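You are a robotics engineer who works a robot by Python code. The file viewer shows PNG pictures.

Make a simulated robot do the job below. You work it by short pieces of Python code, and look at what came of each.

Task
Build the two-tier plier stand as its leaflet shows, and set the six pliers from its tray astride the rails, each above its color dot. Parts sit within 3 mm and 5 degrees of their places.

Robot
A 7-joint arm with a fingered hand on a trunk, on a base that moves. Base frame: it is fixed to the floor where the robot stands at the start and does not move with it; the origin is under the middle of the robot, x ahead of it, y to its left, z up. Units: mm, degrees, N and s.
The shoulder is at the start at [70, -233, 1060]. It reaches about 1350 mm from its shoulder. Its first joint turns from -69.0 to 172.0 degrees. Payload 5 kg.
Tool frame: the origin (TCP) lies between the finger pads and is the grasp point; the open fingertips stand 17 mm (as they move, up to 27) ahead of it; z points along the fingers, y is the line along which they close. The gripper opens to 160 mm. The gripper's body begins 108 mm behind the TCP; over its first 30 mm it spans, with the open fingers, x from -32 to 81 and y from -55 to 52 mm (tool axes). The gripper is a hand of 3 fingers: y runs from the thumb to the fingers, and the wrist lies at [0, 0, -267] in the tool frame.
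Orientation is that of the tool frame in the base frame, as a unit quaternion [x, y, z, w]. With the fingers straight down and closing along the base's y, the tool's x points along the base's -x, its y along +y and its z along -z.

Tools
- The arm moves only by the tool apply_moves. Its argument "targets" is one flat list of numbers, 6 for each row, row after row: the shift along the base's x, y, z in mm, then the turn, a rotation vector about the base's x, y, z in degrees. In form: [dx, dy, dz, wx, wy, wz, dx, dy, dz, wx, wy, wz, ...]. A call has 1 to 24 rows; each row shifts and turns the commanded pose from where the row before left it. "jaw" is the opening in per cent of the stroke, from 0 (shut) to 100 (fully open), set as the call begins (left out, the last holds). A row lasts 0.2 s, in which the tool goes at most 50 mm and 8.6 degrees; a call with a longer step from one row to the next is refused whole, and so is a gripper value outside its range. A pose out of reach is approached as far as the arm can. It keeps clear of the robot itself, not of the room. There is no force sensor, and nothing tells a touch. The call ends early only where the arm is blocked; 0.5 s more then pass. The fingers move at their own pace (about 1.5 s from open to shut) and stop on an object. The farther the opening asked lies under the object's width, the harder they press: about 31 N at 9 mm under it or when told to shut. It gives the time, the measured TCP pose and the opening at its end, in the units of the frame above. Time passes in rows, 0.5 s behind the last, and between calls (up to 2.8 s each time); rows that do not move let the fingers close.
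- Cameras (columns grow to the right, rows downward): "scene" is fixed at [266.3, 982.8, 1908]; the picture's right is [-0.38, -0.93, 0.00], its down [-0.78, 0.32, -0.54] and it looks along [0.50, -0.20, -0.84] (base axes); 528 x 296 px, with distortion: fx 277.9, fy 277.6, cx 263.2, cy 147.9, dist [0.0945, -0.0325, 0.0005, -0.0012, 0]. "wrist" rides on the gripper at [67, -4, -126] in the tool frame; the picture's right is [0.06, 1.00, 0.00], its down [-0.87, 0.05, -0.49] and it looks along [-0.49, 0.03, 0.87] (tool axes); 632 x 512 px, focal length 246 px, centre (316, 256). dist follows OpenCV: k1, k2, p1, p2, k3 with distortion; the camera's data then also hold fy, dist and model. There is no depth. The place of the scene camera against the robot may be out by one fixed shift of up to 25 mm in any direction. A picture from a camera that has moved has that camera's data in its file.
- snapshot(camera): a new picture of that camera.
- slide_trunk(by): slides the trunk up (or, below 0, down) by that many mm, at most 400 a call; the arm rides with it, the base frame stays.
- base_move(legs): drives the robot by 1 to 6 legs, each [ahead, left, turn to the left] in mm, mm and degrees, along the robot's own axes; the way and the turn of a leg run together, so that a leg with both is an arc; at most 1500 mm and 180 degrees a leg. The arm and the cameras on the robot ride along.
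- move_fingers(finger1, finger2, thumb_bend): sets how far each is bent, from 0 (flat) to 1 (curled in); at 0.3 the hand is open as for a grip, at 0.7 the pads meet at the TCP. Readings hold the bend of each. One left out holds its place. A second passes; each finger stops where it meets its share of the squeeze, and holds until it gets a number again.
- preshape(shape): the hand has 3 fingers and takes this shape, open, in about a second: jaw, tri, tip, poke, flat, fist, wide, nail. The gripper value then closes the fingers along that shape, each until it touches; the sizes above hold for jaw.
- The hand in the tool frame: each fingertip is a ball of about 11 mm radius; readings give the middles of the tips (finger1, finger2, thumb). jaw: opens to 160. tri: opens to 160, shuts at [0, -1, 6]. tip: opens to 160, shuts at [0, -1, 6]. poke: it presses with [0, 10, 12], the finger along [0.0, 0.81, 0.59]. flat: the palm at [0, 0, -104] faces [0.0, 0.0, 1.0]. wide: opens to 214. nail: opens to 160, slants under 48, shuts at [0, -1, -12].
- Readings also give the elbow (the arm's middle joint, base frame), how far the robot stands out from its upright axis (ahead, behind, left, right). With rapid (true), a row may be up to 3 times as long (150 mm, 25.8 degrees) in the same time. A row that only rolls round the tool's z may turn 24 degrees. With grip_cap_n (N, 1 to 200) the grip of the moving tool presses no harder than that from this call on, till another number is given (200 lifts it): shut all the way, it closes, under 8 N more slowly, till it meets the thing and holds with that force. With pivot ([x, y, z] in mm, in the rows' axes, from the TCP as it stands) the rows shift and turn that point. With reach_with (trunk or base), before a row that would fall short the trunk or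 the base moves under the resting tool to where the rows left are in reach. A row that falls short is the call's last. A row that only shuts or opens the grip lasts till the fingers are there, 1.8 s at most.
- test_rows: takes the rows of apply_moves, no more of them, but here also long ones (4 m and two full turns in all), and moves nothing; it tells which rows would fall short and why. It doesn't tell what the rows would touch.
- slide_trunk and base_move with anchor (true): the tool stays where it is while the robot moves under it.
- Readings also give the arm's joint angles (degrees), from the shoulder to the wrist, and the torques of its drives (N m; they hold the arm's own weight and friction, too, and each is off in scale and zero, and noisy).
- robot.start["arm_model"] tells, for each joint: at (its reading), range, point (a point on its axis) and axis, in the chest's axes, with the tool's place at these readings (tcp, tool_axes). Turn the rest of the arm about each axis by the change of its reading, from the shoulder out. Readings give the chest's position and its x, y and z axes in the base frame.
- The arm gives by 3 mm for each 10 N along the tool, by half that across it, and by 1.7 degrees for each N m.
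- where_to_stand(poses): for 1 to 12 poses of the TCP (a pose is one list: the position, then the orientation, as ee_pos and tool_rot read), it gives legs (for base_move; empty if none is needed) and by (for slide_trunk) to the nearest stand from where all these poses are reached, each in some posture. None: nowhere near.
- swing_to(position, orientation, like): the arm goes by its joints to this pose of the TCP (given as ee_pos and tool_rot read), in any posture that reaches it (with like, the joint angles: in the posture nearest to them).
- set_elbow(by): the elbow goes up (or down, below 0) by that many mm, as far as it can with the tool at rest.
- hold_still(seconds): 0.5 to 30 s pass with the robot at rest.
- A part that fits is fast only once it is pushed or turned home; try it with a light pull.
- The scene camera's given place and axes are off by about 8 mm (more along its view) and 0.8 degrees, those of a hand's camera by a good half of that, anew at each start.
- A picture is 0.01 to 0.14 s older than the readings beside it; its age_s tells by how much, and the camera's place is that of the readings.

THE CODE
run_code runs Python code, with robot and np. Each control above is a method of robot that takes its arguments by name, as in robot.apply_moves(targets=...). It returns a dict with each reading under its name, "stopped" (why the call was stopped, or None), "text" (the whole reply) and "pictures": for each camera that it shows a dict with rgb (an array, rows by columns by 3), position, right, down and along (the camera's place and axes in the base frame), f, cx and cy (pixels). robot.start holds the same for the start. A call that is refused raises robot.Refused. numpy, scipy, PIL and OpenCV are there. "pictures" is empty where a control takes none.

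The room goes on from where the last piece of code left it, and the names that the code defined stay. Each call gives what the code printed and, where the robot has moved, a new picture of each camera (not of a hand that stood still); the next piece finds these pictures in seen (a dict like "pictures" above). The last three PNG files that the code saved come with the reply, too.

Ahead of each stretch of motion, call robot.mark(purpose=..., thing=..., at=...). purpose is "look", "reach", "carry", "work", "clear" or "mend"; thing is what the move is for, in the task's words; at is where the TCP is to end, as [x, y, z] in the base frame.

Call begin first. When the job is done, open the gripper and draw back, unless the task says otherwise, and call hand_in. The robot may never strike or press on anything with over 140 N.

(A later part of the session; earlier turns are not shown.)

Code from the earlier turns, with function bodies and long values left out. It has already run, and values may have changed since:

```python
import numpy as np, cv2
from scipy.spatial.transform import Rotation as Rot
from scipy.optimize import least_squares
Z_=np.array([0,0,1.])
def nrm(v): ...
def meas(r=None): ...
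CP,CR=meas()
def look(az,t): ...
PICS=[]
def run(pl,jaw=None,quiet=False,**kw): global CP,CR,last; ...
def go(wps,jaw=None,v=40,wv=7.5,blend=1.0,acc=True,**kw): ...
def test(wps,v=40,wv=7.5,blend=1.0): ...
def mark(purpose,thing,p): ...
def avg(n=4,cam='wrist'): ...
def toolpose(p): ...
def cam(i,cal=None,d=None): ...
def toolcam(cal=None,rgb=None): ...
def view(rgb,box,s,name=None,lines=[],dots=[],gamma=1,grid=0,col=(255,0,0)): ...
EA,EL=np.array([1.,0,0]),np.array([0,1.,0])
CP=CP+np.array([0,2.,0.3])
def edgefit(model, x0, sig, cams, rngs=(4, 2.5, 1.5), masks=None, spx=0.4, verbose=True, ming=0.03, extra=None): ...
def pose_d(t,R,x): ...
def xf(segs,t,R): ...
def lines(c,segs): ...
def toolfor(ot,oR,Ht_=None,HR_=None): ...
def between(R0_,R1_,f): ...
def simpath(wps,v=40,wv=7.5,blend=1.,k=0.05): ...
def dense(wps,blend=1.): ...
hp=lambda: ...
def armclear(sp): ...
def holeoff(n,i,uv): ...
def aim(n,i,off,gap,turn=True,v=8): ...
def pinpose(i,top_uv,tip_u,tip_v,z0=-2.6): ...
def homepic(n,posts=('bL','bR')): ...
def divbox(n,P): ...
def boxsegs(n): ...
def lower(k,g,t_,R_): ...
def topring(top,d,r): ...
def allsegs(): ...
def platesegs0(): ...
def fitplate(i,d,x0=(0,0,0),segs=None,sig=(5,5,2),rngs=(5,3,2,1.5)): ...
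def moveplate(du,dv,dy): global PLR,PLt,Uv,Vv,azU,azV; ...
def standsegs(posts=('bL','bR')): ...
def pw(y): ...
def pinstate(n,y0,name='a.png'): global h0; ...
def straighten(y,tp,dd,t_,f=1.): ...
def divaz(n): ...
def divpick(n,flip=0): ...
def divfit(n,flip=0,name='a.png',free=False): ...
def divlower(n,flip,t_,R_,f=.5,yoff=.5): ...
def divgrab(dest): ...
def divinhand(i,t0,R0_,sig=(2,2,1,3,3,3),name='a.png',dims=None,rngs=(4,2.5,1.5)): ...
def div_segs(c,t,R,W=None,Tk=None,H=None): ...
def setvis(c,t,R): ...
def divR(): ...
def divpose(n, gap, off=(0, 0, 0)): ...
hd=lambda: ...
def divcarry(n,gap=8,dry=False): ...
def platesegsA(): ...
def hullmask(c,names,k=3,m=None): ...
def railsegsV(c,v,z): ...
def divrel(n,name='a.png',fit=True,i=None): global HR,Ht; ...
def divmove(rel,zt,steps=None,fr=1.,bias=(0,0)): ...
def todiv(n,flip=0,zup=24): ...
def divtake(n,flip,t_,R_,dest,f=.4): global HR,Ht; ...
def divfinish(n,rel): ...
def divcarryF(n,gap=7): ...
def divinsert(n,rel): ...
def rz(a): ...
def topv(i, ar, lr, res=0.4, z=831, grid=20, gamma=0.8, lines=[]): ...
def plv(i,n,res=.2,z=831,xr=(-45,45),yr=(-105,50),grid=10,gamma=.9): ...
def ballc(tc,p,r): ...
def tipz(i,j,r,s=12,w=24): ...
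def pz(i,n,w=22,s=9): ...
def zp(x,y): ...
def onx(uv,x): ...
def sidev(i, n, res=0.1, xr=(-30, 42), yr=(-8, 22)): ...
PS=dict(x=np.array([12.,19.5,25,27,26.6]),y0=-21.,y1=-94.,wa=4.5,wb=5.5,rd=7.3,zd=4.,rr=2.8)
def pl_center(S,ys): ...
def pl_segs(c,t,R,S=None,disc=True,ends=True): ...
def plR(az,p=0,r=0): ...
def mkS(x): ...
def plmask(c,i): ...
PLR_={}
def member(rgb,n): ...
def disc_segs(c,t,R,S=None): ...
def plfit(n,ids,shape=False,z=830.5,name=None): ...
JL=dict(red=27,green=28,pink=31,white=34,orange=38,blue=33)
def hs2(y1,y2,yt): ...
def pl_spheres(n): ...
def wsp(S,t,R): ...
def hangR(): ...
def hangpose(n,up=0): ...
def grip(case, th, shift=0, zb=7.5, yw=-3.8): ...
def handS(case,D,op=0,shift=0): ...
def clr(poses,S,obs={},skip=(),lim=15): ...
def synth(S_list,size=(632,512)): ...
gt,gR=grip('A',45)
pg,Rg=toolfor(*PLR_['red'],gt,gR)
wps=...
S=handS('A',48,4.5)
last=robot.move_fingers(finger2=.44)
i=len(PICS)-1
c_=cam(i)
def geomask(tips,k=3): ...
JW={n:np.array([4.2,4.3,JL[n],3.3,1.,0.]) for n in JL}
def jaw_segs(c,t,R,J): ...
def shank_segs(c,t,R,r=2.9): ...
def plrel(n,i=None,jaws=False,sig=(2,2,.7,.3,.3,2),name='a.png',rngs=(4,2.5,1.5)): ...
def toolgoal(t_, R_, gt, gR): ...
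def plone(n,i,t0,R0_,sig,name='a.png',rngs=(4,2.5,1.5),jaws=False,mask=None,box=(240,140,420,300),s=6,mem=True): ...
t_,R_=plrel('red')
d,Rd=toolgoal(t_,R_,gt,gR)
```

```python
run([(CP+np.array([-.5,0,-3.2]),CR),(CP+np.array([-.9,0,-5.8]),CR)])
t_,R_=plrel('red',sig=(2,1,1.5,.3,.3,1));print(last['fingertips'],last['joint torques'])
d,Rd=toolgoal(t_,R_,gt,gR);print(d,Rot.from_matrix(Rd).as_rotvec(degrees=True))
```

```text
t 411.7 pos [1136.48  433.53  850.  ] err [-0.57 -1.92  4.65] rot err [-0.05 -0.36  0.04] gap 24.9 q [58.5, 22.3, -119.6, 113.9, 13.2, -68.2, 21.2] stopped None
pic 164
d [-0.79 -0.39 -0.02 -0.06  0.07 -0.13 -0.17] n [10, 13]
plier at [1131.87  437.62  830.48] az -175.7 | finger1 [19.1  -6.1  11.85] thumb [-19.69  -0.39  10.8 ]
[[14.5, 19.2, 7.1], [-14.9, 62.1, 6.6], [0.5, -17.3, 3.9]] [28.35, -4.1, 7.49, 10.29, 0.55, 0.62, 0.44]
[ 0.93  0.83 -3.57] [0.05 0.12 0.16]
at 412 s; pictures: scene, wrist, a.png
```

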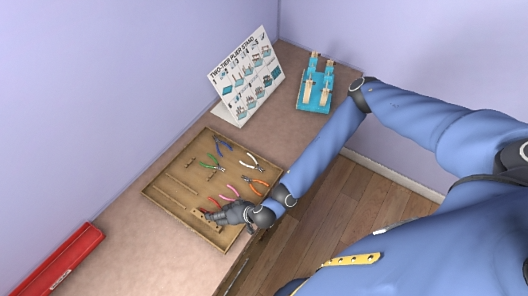

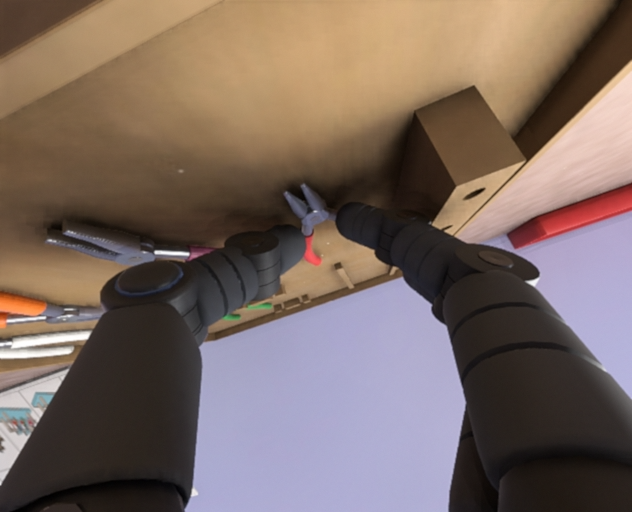

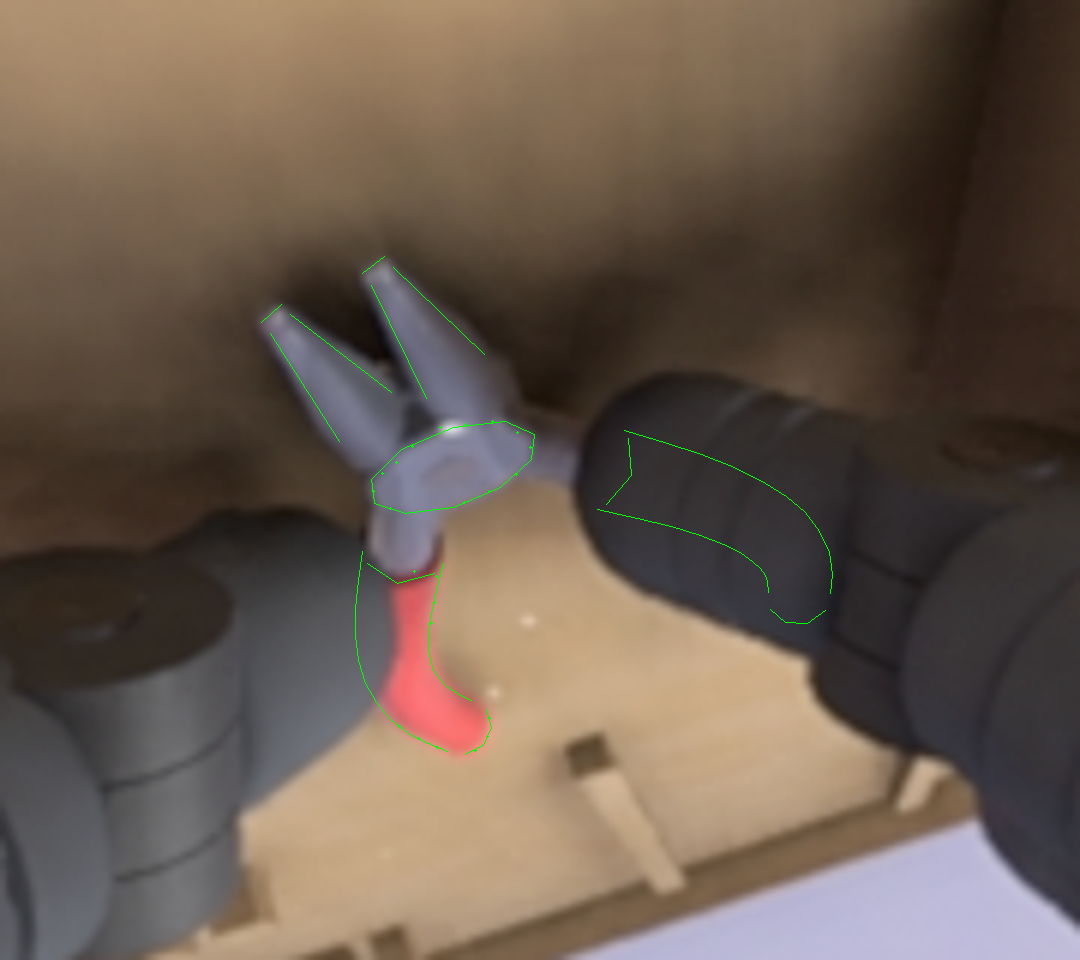

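```python
run([(CP+np.array([3.0,.6,.8]),CR)])
last=robot.move_fingers(finger1=.71,thumb_bend=.705);print(last['fingertips'],last['bend'],last['joint torques'],meas(last)[0]-CP)
t_,R_=plrel('red',sig=(2,2,1.5,1,1,4));
```

```text
t 412.3 pos [1137.74  434.12  849.6 ] err [-2.32 -1.93  3.45] rot err [ 0.06 -0.13  0.08] gap 24.4 q [58.1, 22.4, -118.6, 113.8, 12.0, -68.1, 21.6] stopped None
[[14.9, 10.9, 5.9], [-14.9, 62.1, 6.6], [0.0, -12.7, 6.8]] [0.7, 0.44, 0.7] [31.05, 1.89, 11.33, 8.33, 1.39, -0.38, 0.11] [-0.99 -0.54  5.15]
pic 165
d [ 0.44 -0.96  1.21  0.43  0.43 -1.75 -0.12] n [4, 6]
plier at [1132.79  438.13  831.71] az -177.4 | finger1 [13.04 -3.93  9.45] thumb [-14.72  -6.86   9.98]
at 414 s; pictures: scene, wrist, a.png
```

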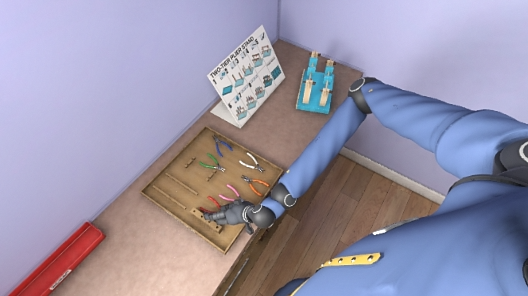

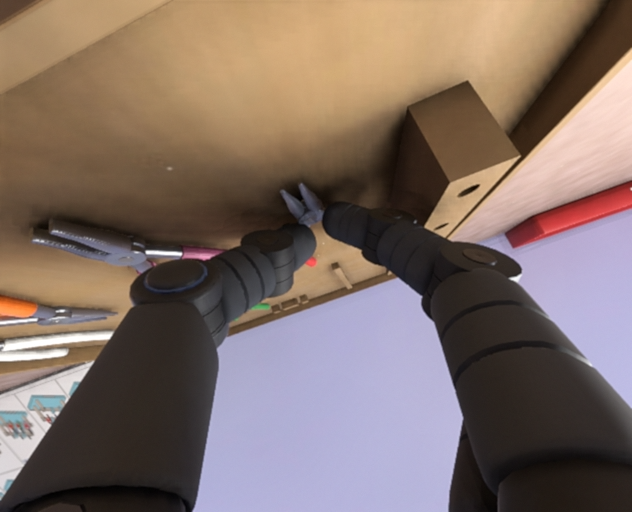

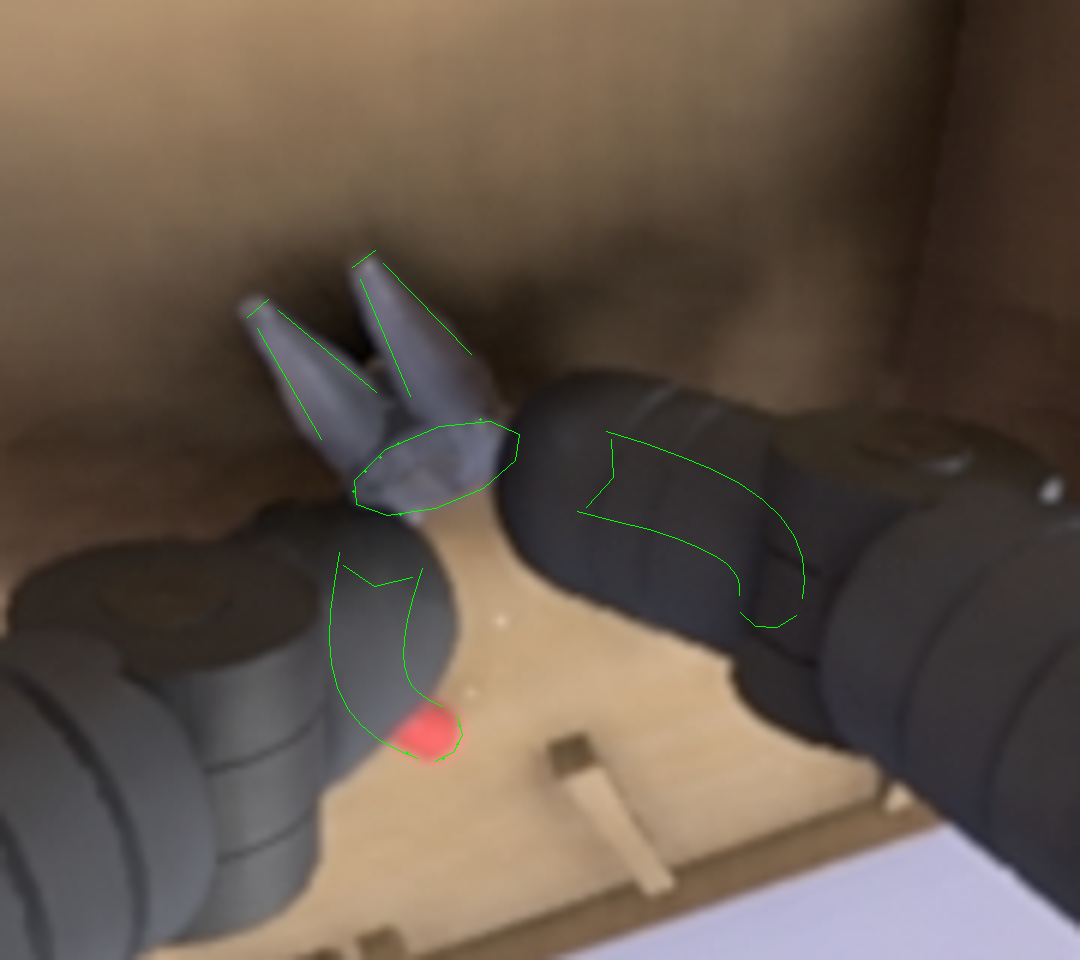

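```python
mark('carry','the red pliers',toolfor(*hangpose('red'),gt,gR)[0])
run([(CP+Z_*z,CR) for z in (2,5,9,13,16)])
print(last['fingertips'],last['joint torques'])
p_=avg();view(p_['rgb'],(240,140,420,300),6,'a.png',lines=lines(toolcam(),pl_segs(toolcam(),t_,R_)),gamma=.8,col=(0,255,0));
```

```text
t 415.1 pos [1139.06  436.74  862.5 ] err [-1.    0.68  0.35] rot err [ 0.25 -0.    0.17] gap 7.1 q [57.9, 23.2, -116.9, 115.2, 10.1, -68.7, 21.8] stopped None
[[15.7, 8.8, 4.7], [-14.9, 62.1, 6.6], [-0.3, -7.1, 6.9]] [34.7, -2.15, 13.44, 11.91, 2.51, -0.09, 0.2]
pic 166
at 415 s; pictures: scene, wrist, a.png
```

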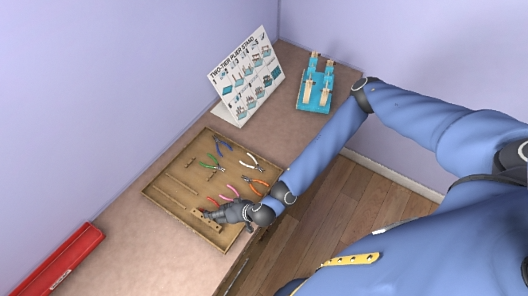

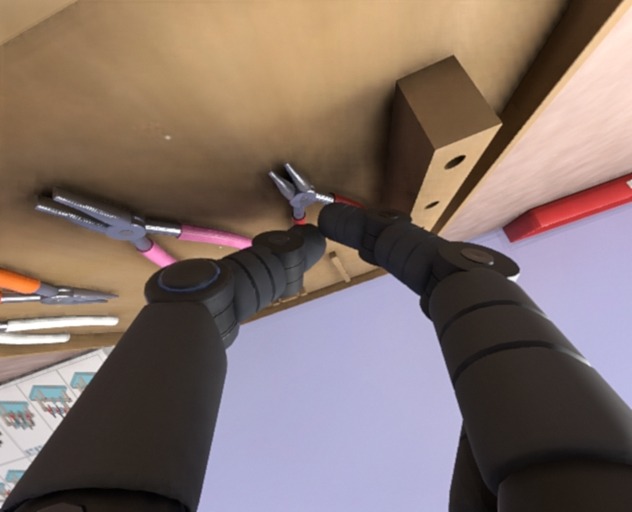

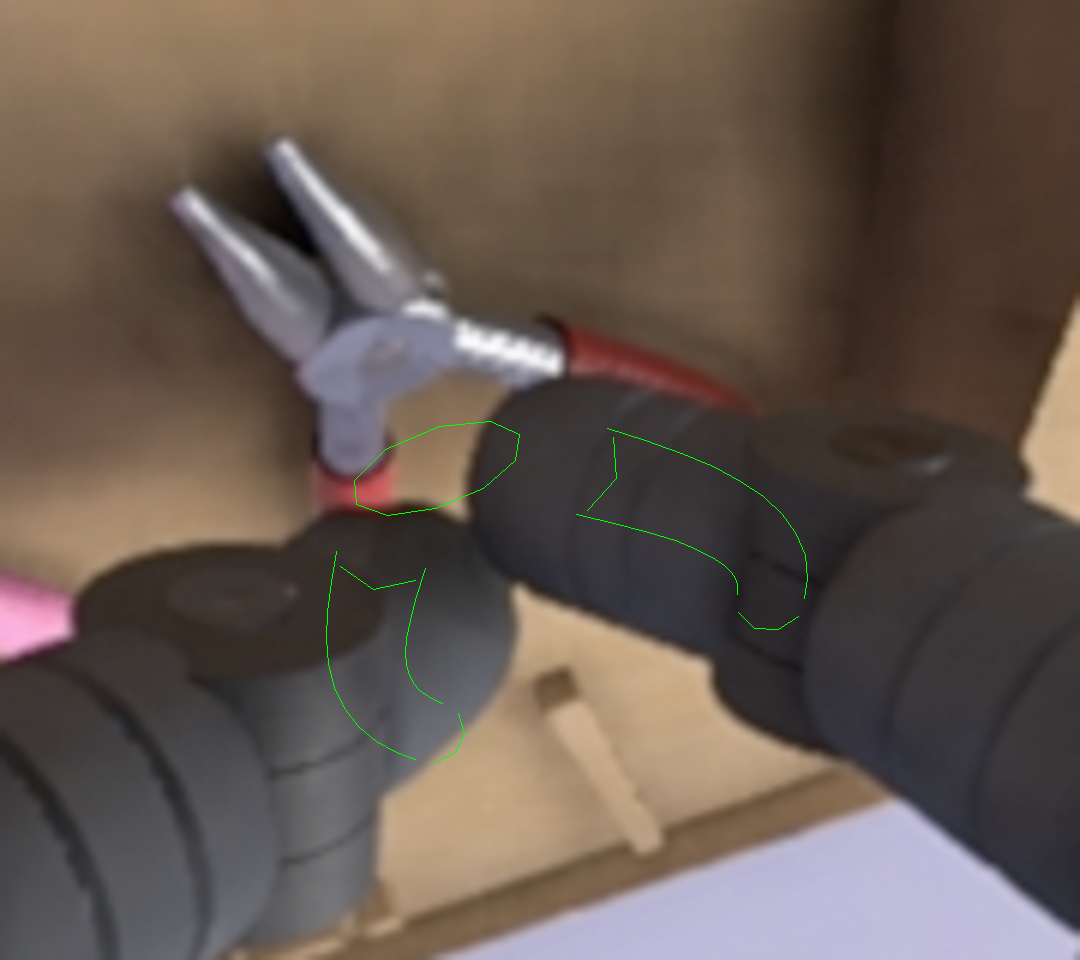

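```python
t_,R_=plrel('red',166,sig=(2,2,.7,.3,.3,4),rngs=(6,4,2.5,1.5),name='b.png')
tp_,Rp_=PLR_['red'];az=np.degrees(np.arctan2(Rp_[1,1],Rp_[0,1]))
R3=look(az+180,3);p3=np.array([*tp_[:2],826.3+66])+Rp_[:,1]*4-EL*8
wps=[(CP+Z_*22,between(CR,R3,.15)),(p3,R3)]
print(clr(dense(wps,1),hs2(9,62,-7),lim=25),clr([(p3,R3)],hs2(90,90,-91),lim=25))
sp=simpath(wps,40,8,1);print(sp[::2].round());test(wps,40,8,1)
```

```text
d [-1.11 -1.19  0.09  0.44  0.09  4.06  0.19] n [12, 12]
plier at [1134.02  437.08  830.59] az -173.4 | finger1 [12.98 -1.79 21.91] thumb [-8.82 -7.14 25.03]
{'holder': (14.1, 0, [15, 28, -13]), 'table': (24.1, 0, [15, 9, 6])} {'holder': (16.6, 0, [15, 90, 6])}
[[  54.   25. -109.  116.   -3.  -69.   26.    0.]
 [  43.   23.  -81.  114.  -55.  -66.   44.    0.]
 [  47.   17.  -78.  110.  -82.  -55.   58.    0.]
 [  61.   13.  -91.  105.  -83.  -37.   61.    0.]
 [  68.   10.  -98.  102.  -81.  -26.   59.    0.]]
9 every row is in reach
fingertips at the last pose, as now bent (base frame): [[670.0, 990.0, 888.0], [657.0, 1050.0, 888.0], [692.0, 988.0, 887.0]]
at 415 s; pictures: scene, wrist, b.png
```

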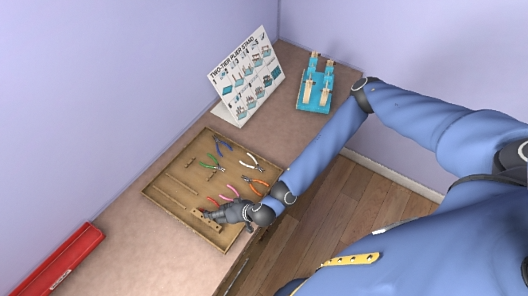

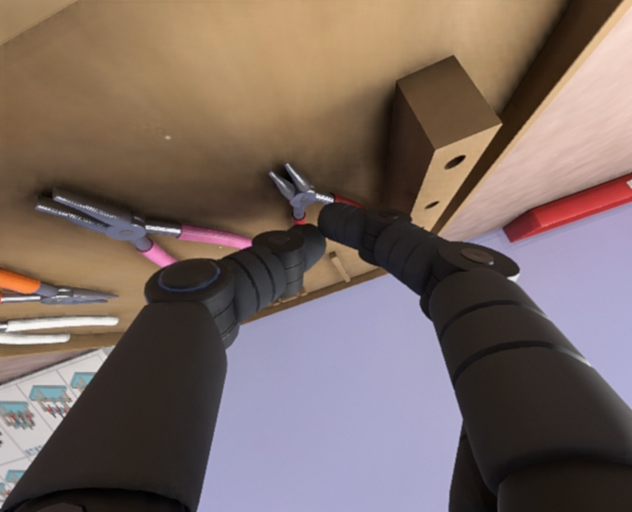

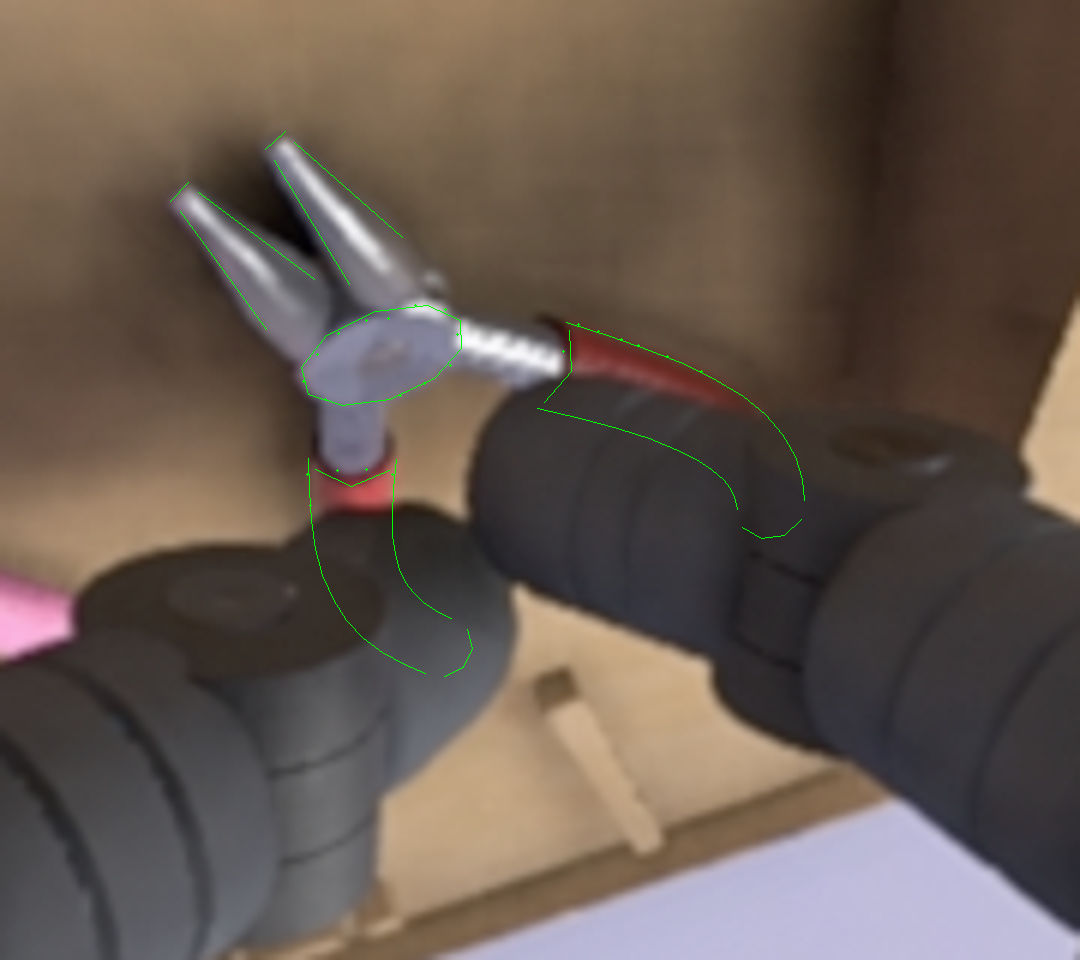

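```python
mark('mend','the red pliers',p3)
go(wps,v=40,wv=8,blend=1)
last=robot.preshape(shape='nail');print(last['fingertips'],last['bend'],last['finger_gap'])
mark('reach','the red pliers',p3-Z_*45)
go([(CP-Z_*12,CR)],v=4,jaw=17)
print(last['fingertips'],last['bend'],last['finger_gap'])
p_=avg();view(p_['rgb'],(0,120,632,400),2.5,'a.png',gamma=.55,grid=20);
```

```text
t 417.6 pos [1129.76  427.48  893.2 ] err [-0.29 -1.14  0.87] rot err [ 0.15 -0.22  0.27] gap 7.1 q [65.9, 10.5, -95.0, 102.1, -84.0, -28.2, 59.1] stopped None
[[15.2, 87.8, 7.9], [-15.0, 89.7, 6.2], [-0.2, -87.2, 7.1]] [0.32, 0.3, 0.32] 159.5
t 420.1 pos [1129.43  426.13  881.3 ] err [-0.62 -2.49  0.97] rot err [ 0.04 -0.19  0.16] gap 66.1 q [71.7, 9.4, -104.0, 102.2, -75.5, -24.3, 60.3] stopped None
[[15.0, 34.6, -9.6], [-15.4, 34.8, -8.4], [0.1, -51.8, 5.1]] [0.62, 0.61, 0.5] 66.1
pic 167
at 421 s; pictures: scene, wrist, a.png
```

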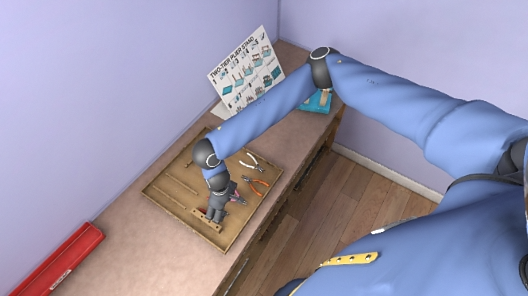

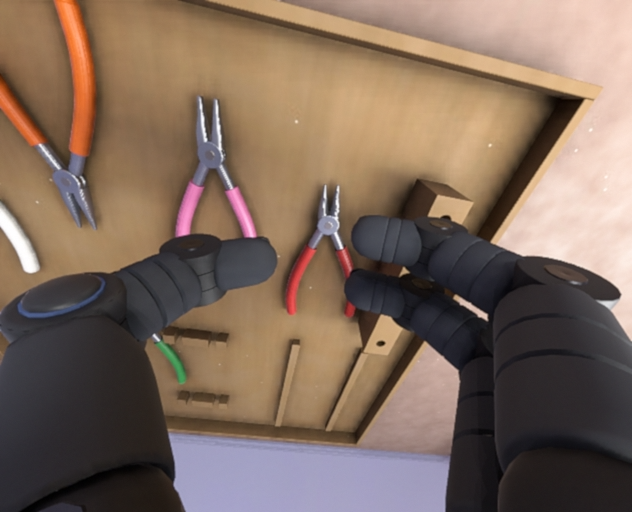

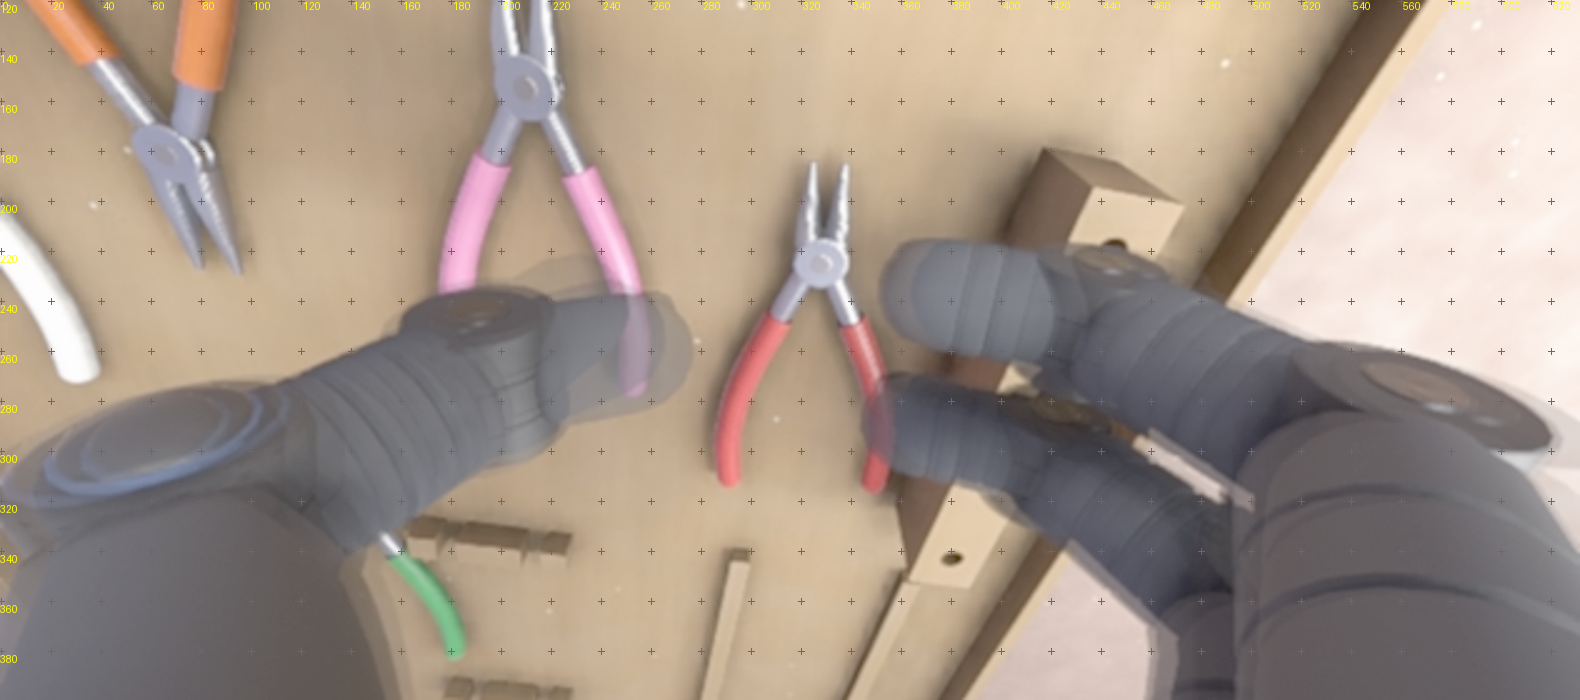

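```python
r=robot.snapshot(camera='wrist');print(r['text'])
if 'fingertips' in r: last=r
p_=avg();view(p_['rgb'],(0,150,632,400),2.5,'a.png',gamma=.55,grid=20);view(p_['rgb'],(180,190,460,340),5,'b.png',gamma=.55,grid=20);
```

```text
taken
pic 168
at 421 s; pictures: a.png, b.png
```

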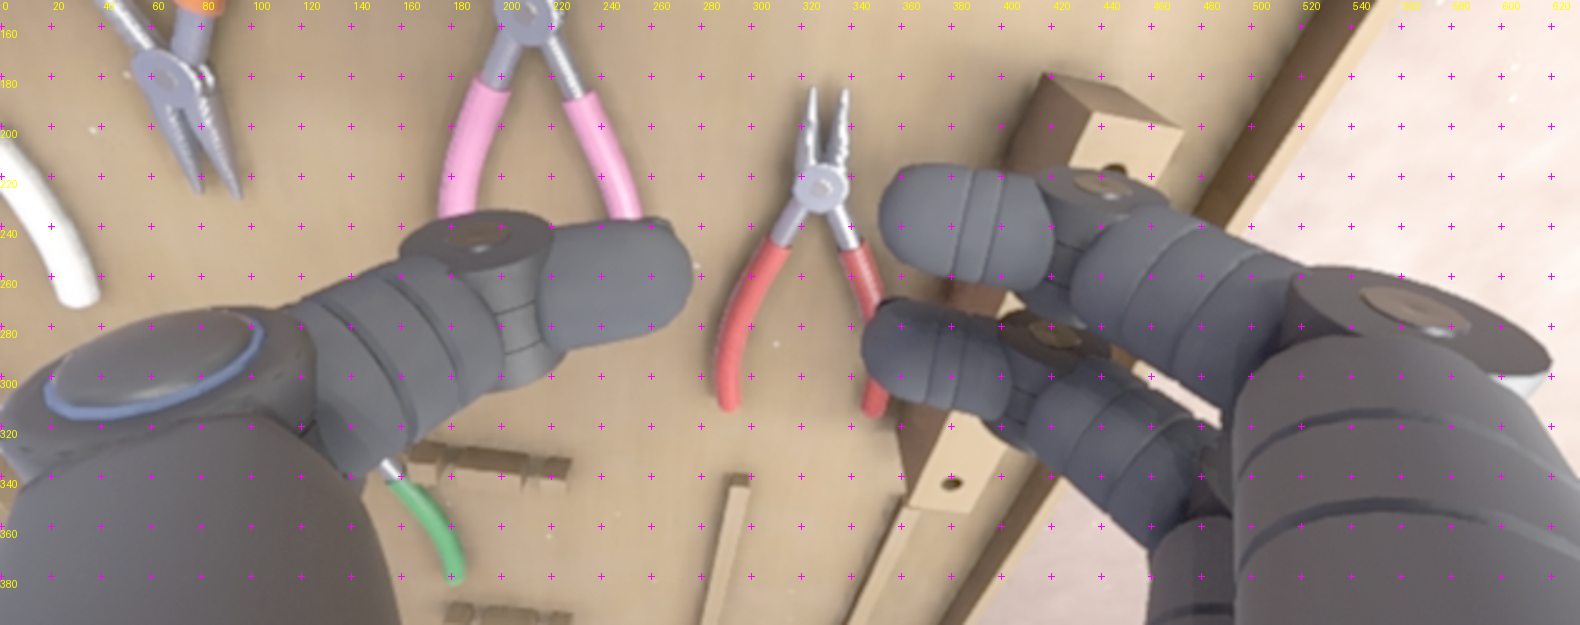

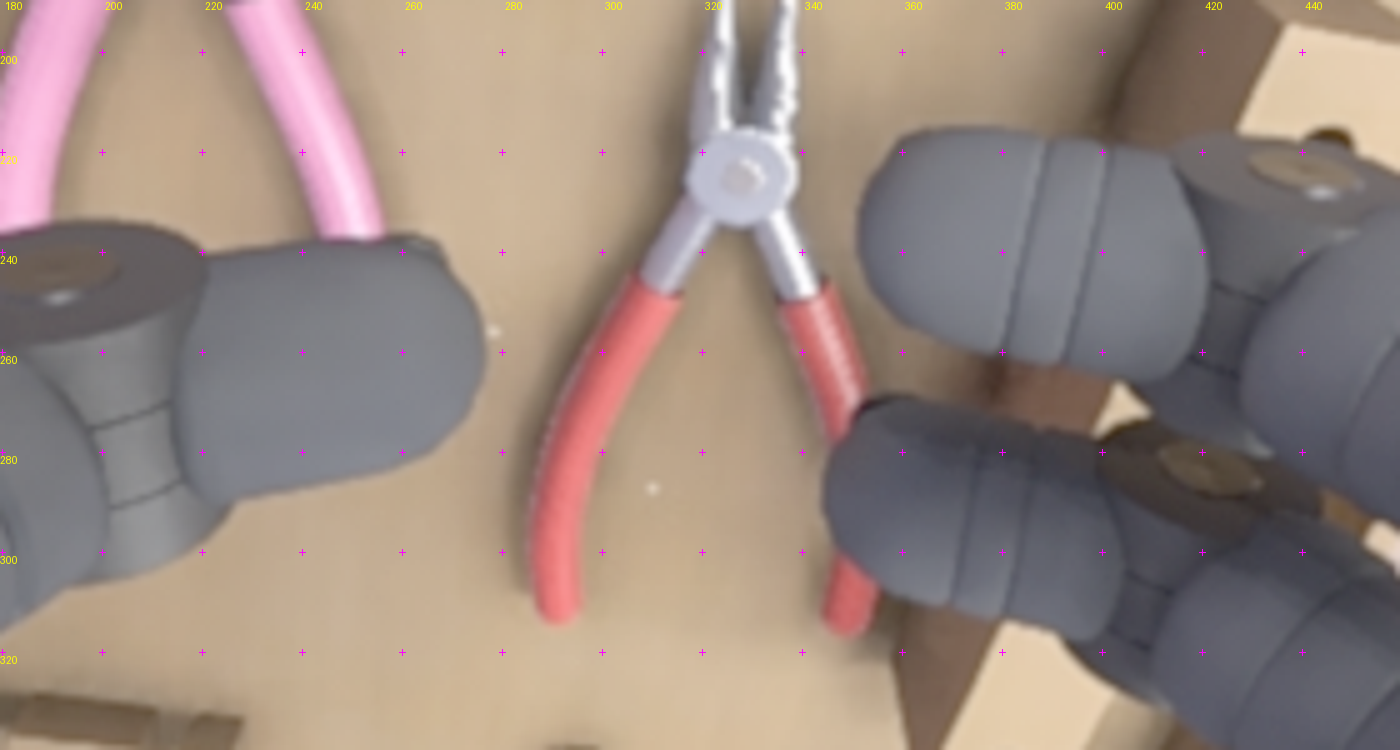

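```python
tc=toolcam()
zp2=lambda x,y:np.array([x/2.5-.5,y/2.5-.5+150]);zp5=lambda x,y:np.array([x/5-.5+180,y/5-.5+190])
print('f1D',onx(zp2(1103,186),26.7),'f2D',onx(zp2(1052,333),-3.3),'f1P',onx(zp2(1415,311),26.7),'tD',onx(zp2(478,237),12),'tP',onx(zp2(152,366),13))
def fitball(pts,x,r0):
    def f(q):
        c=np.array([x,q[0],q[1]]);o=[]
        for uv in pts:
            d=nrm(tc['along']+tc['right']*(uv[0]-tc['cx'])/tc['f']+tc['down']*(uv[1]-tc['cy'])/tc['f']);w=c-tc['position'];o.append(np.linalg.norm(w-d*(w@d))-q[2])
        return np.r_[o,(q[2]-r0)*.3]
    s_=least_squares(f,[0,-8,r0]);return s_.x,s_.fun.round(1)
print('f1',fitball([zp5(*q) for q in((960,126),(900,143),(868,185),(857,232),(872,290),(915,330),(960,348))],15,10.2))
print('f2',fitball([zp5(*q) for q in((845,430),(824,480),(830,530),(860,573),(900,595))],-15,10.2))
print('t',fitball([zp5(*q) for q in((458,275),(480,315),(484,360),(468,410),(430,448),(385,468))],0,11.3))
for x in (4,5,6,7): print(x,'thumb nail corner',onx(zp5(432,240),x),'f2',onx(zp5(872,400),-15+x))
```

```text
f1D [ 26.7   48.25 -21.64] f2D [ -3.3   48.26 -21.08] f1P [ 26.7   69.37 -56.27] tD [ 12.   -54.59 -23.33] tP [ 13.   -75.18 -60.  ]
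f1 (array([ -8.83, -42.06,  24.68]), array([ 6.4,  2.7, -0.6, -2.9, -3.7, -1.6,  1.1,  4.3]))
f2 (array([  0.5 , -27.01,  16.78]), array([ 3.3, -1.2, -3. , -1.1,  2.5,  2. ]))
t (array([ -3.92, -31.16,  19.25]), array([ 3.9,  0.3, -2.3, -3. , -0.8,  2.6,  2.4]))
4 thumb nail corner [  4.   -28.11   3.36] f2 [-11.    20.69  -0.35]
5 thumb nail corner [  5.   -27.72   1.31] f2 [-10.    20.34  -1.92]
6 thumb nail corner [  6.   -27.33  -0.73] f2 [-9.   19.98 -3.5 ]
7 thumb nail corner [  7.   -26.94  -2.78] f2 [-8.   19.62 -5.07]
at 421 s; pictures: none, as the robot has not moved
```

```python
def fitball(pts,x,r0,y0):
    def f(q):
        c=np.array([x,q[0],q[1]]);o=[]
        for uv in pts:
            d=nrm(tc['along']+tc['right']*(uv[0]-tc['cx'])/tc['f']+tc['down']*(uv[1]-tc['cy'])/tc['f']);w=c-tc['position'];o.append(np.linalg.norm(w-d*(w@d))-q[2])
        return np.r_[o,(q[2]-r0)*.3]
    s_=least_squares(f,[y0,-10,r0]);return s_.x,s_.fun.round(1)
print('f1',fitball([zp5(*q) for q in((960,126),(900,143),(868,185),(857,232),(872,290),(915,330),(960,348))],15,10.2,26))
print('f2',fitball([zp5(*q) for q in((845,430),(824,480),(830,530),(860,573),(900,595))],-15,10.2,26))
print('t',fitball([zp5(*q) for q in((458,275),(480,315),(484,360),(468,410),(430,448),(385,468))],0,11.3,-30))
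```

```text
f1 (array([ 24.47, -11.91,  10.28]), array([-0.3,  0.3,  0.1, -0.1, -0.1, -0.2,  0.2,  0. ]))
f2 (array([ 25.22, -12.04,  10.62]), array([ 0.1, -0. , -0. , -0. ,  0. ,  0.1]))
t (array([-31.95, -13.22,  11.51]), array([-0. ,  0. , -0. ,  0. , -0.1,  0.1,  0.1]))
at 421 s; pictures: none, as the robot has not moved
```

```python
last=robot.move_fingers(finger1=.735,finger2=.77,thumb_bend=.56);print(last['fingertips'],last['bend'],last['finger_gap'])
p_=avg();p_=avg();view(p_['rgb'],(0,150,632,400),2.5,'a.png',gamma=.55,grid=20);view(p_['rgb'],(180,190,460,340),5,'b.png',gamma=.55,grid=20);
```

```text
[[14.6, 8.3, -5.1], [-15.5, 7.7, -6.1], [-0.5, -27.0, -6.7]] [0.73, 0.74, 0.56] 23.4
pic 169
pic 170
at 422 s; pictures: scene, wrist, a.png, b.png
```

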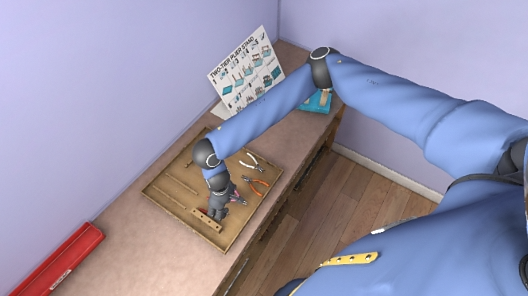

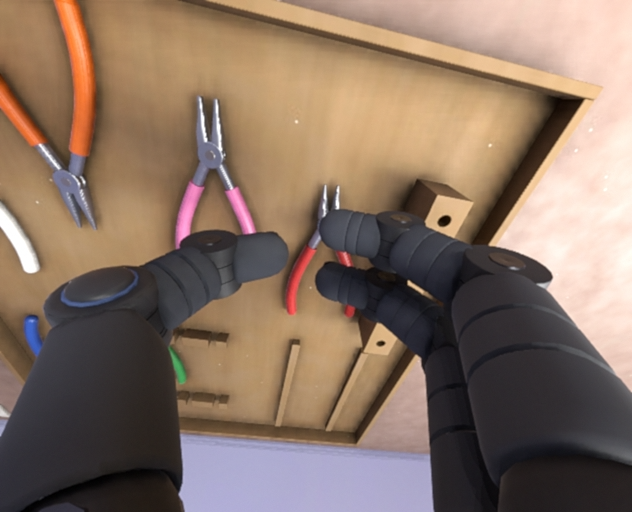

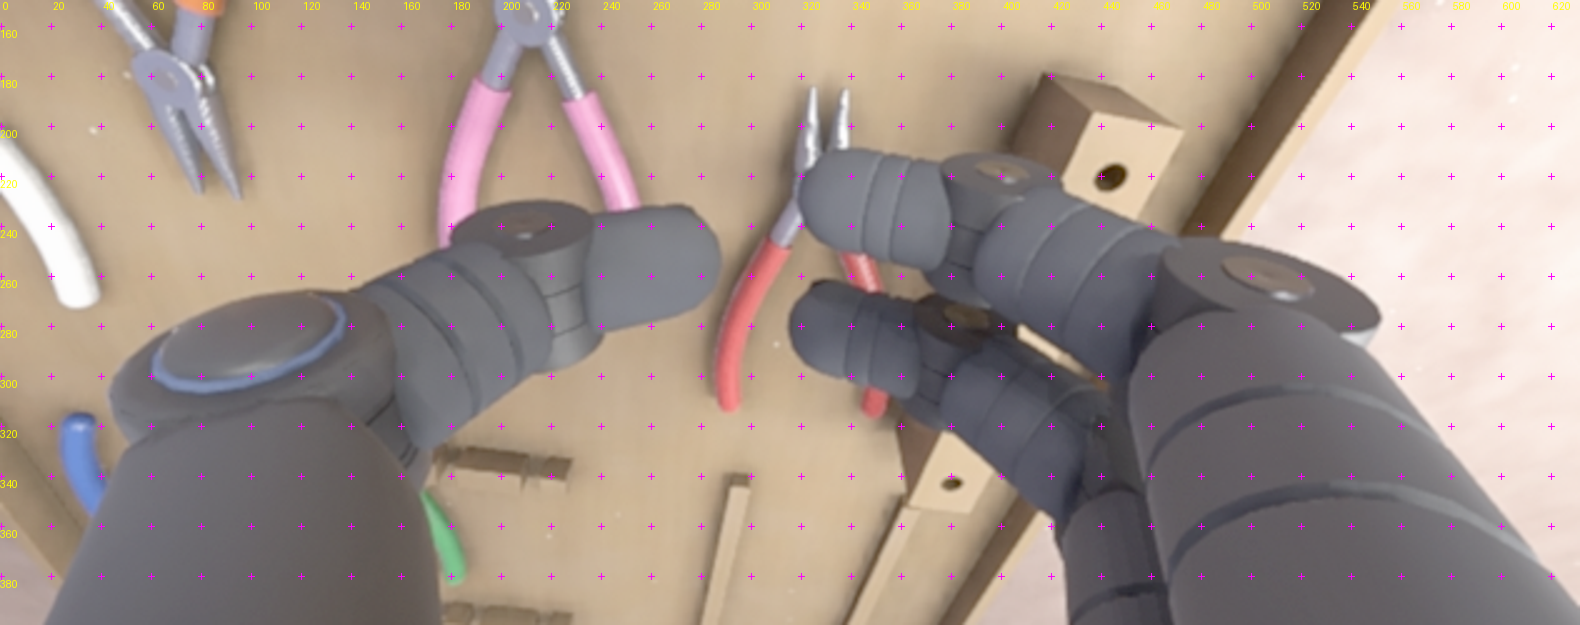

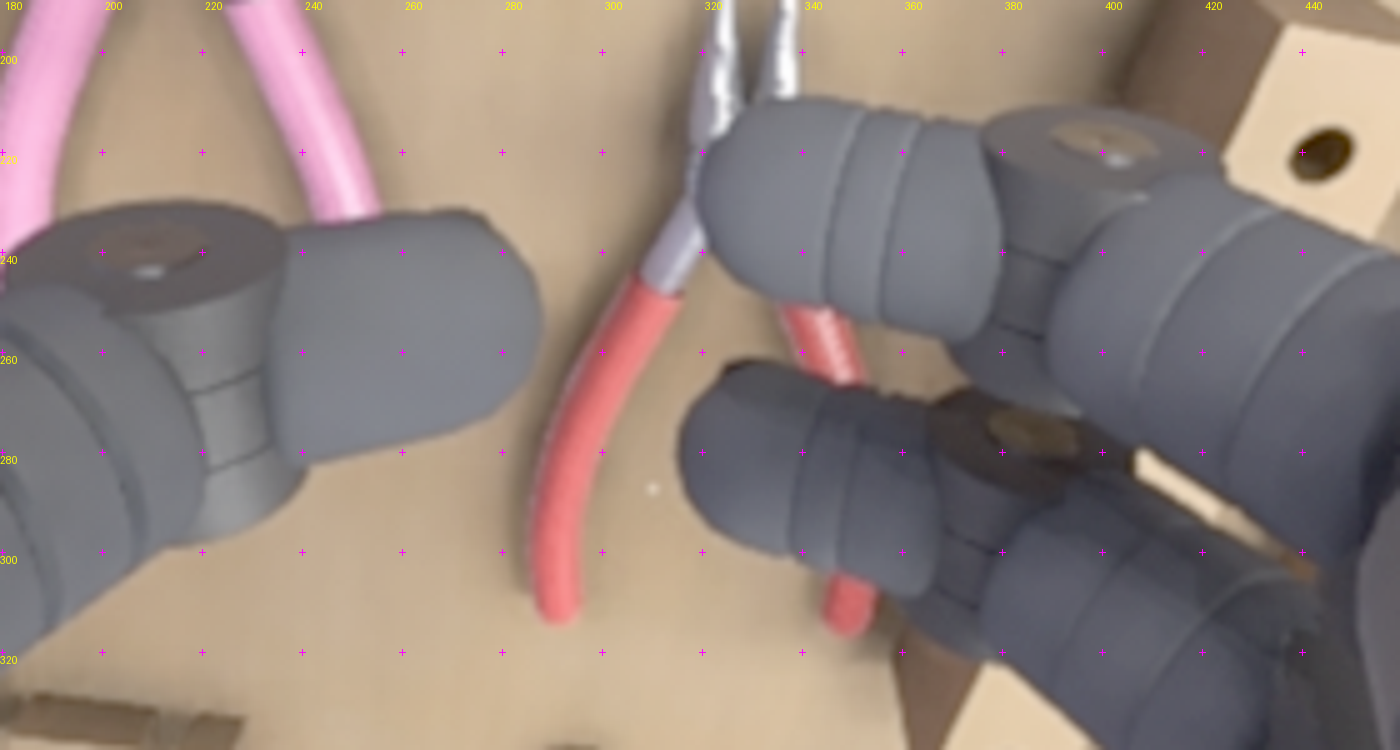

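```python
print('f1D',onx(zp2(1000,172),26.7),'f2D',onx(zp2(966,317),-3.3),'f1P',onx(zp2(1268,277),26.7),'tD',onx(zp2(523,223),12),'tP',onx(zp2(248,341),13))
print('f1',fitball([zp5(*q) for q in((810,97),(745,115),(708,155),(697,200),(712,250),(755,290))],15,10.2,8))
print('f2',fitball([zp5(*q) for q in((705,393),(682,430),(680,470),(700,515),(745,547))],-15,10.2,8))
print('t',fitball([zp5(*q) for q in((510,243),(535,280),(542,322),(530,370),(495,412),(455,432))],0,11.3,-27))
print(last['text'])
```

```text
f1D [ 26.7   32.34 -17.83] f2D [ -3.3   32.88 -17.12] f1P [ 26.7   56.32 -49.9 ] tD [ 12.   -49.37 -17.3 ] tP [ 13.   -68.44 -54.73]
f1 (array([ 9.19, -5.89,  9.74]), array([ 0. , -0.1,  0. ,  0.1, -0. , -0. , -0.1]))
f2 (array([ 9.5 , -6.49, 10.06]), array([-0.1,  0.1, -0. , -0.1,  0. , -0. ]))
t (array([-26.94,  -7.04,  11.49]), array([-0. ,  0.1,  0. , -0.1, -0. ,  0.1,  0.1]))
time: 422.1
ee_pos: [687.6, 992.2, 881.2]
tool_rot: [-0.353, 0.935, 0.01, 0.026]
finger_gap: 23.4
shape: fingers
bend: [0.73, 0.74, 0.56]
fingertips: [[14.6, 8.3, -5.1], [-15.5, 7.7, -6.1], [-0.5, -27.0, -6.7]]
joint angles: [71.7, 9.4, -104.0, 102.2, -75.5, -24.3, 60.3]
joint torques: [43.41, -4.67, 16.18, 5.29, 0.66, -0.42, 0.22]
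elbow: [789.2, 582.3, 1341.8]
trunk travel left (down, up): [-914.0, 26.0]
robot x, y, heading: [149.4, 767.4, 9.5]
stands out: [688.0, 280.0, 280.0, 365.0]
chest position: [159.3, 766.3, 1524.6]
chest axes: [[0.9859, 0.1672, -0.0046], [-0.1672, 0.9859, 0.0017], [0.0048, -0.0009, 1.0]]
at 422 s; pictures: none, as the robot has not moved
```

```python
last=robot.move_fingers(thumb_bend=.50);print(last['fingertips'],last['bend'],last['finger_gap'])
p_=avg();view(p_['rgb'],(0,150,632,400),2.5,'a.png',gamma=.55,grid=20);
```

```text
[[14.7, 4.2, 2.2], [-15.6, -5.0, -5.5], [0.1, -49.8, 3.4]] [0.73, 0.77, 0.5] 39.9
pic 171
at 423 s; pictures: scene, wrist, a.png
```

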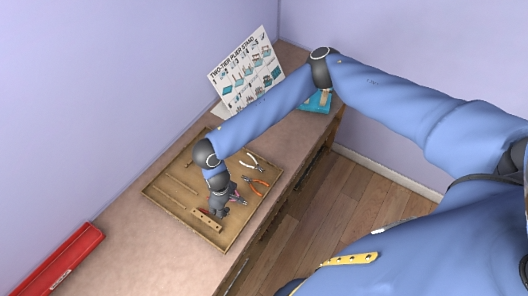

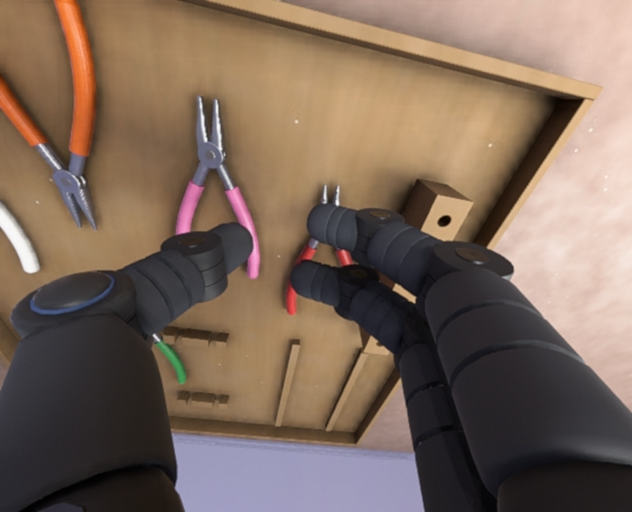

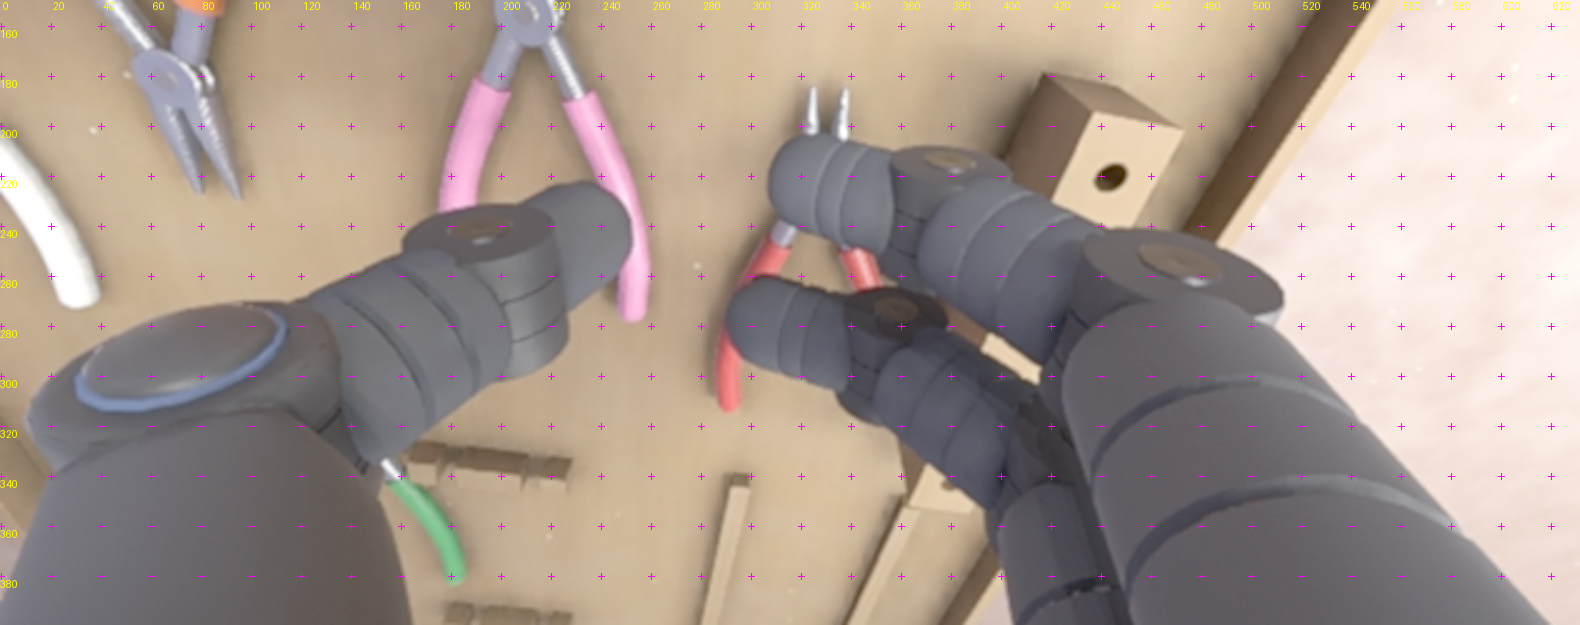

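```python
print('f1D',onx(zp2(950,160),26.7),'f2D',onx(zp2(897,311),-3.3),'f1P',onx(zp2(1181,262),26.7),'tD',onx(zp2(480,228),12),'tP',onx(zp2(180,357),13))
view(PICS[171]['rgb'],(180,190,460,340),5,'b.png',gamma=.55,grid=20);
```

```text
f1D [ 26.7   24.9  -13.25] f2D [ -3.3   19.57 -16.23] f1P [ 26.7   46.86 -47.11] tD [ 12.   -55.67 -20.06] tP [ 13.   -73.55 -58.23]
at 423 s; pictures: b.png
```

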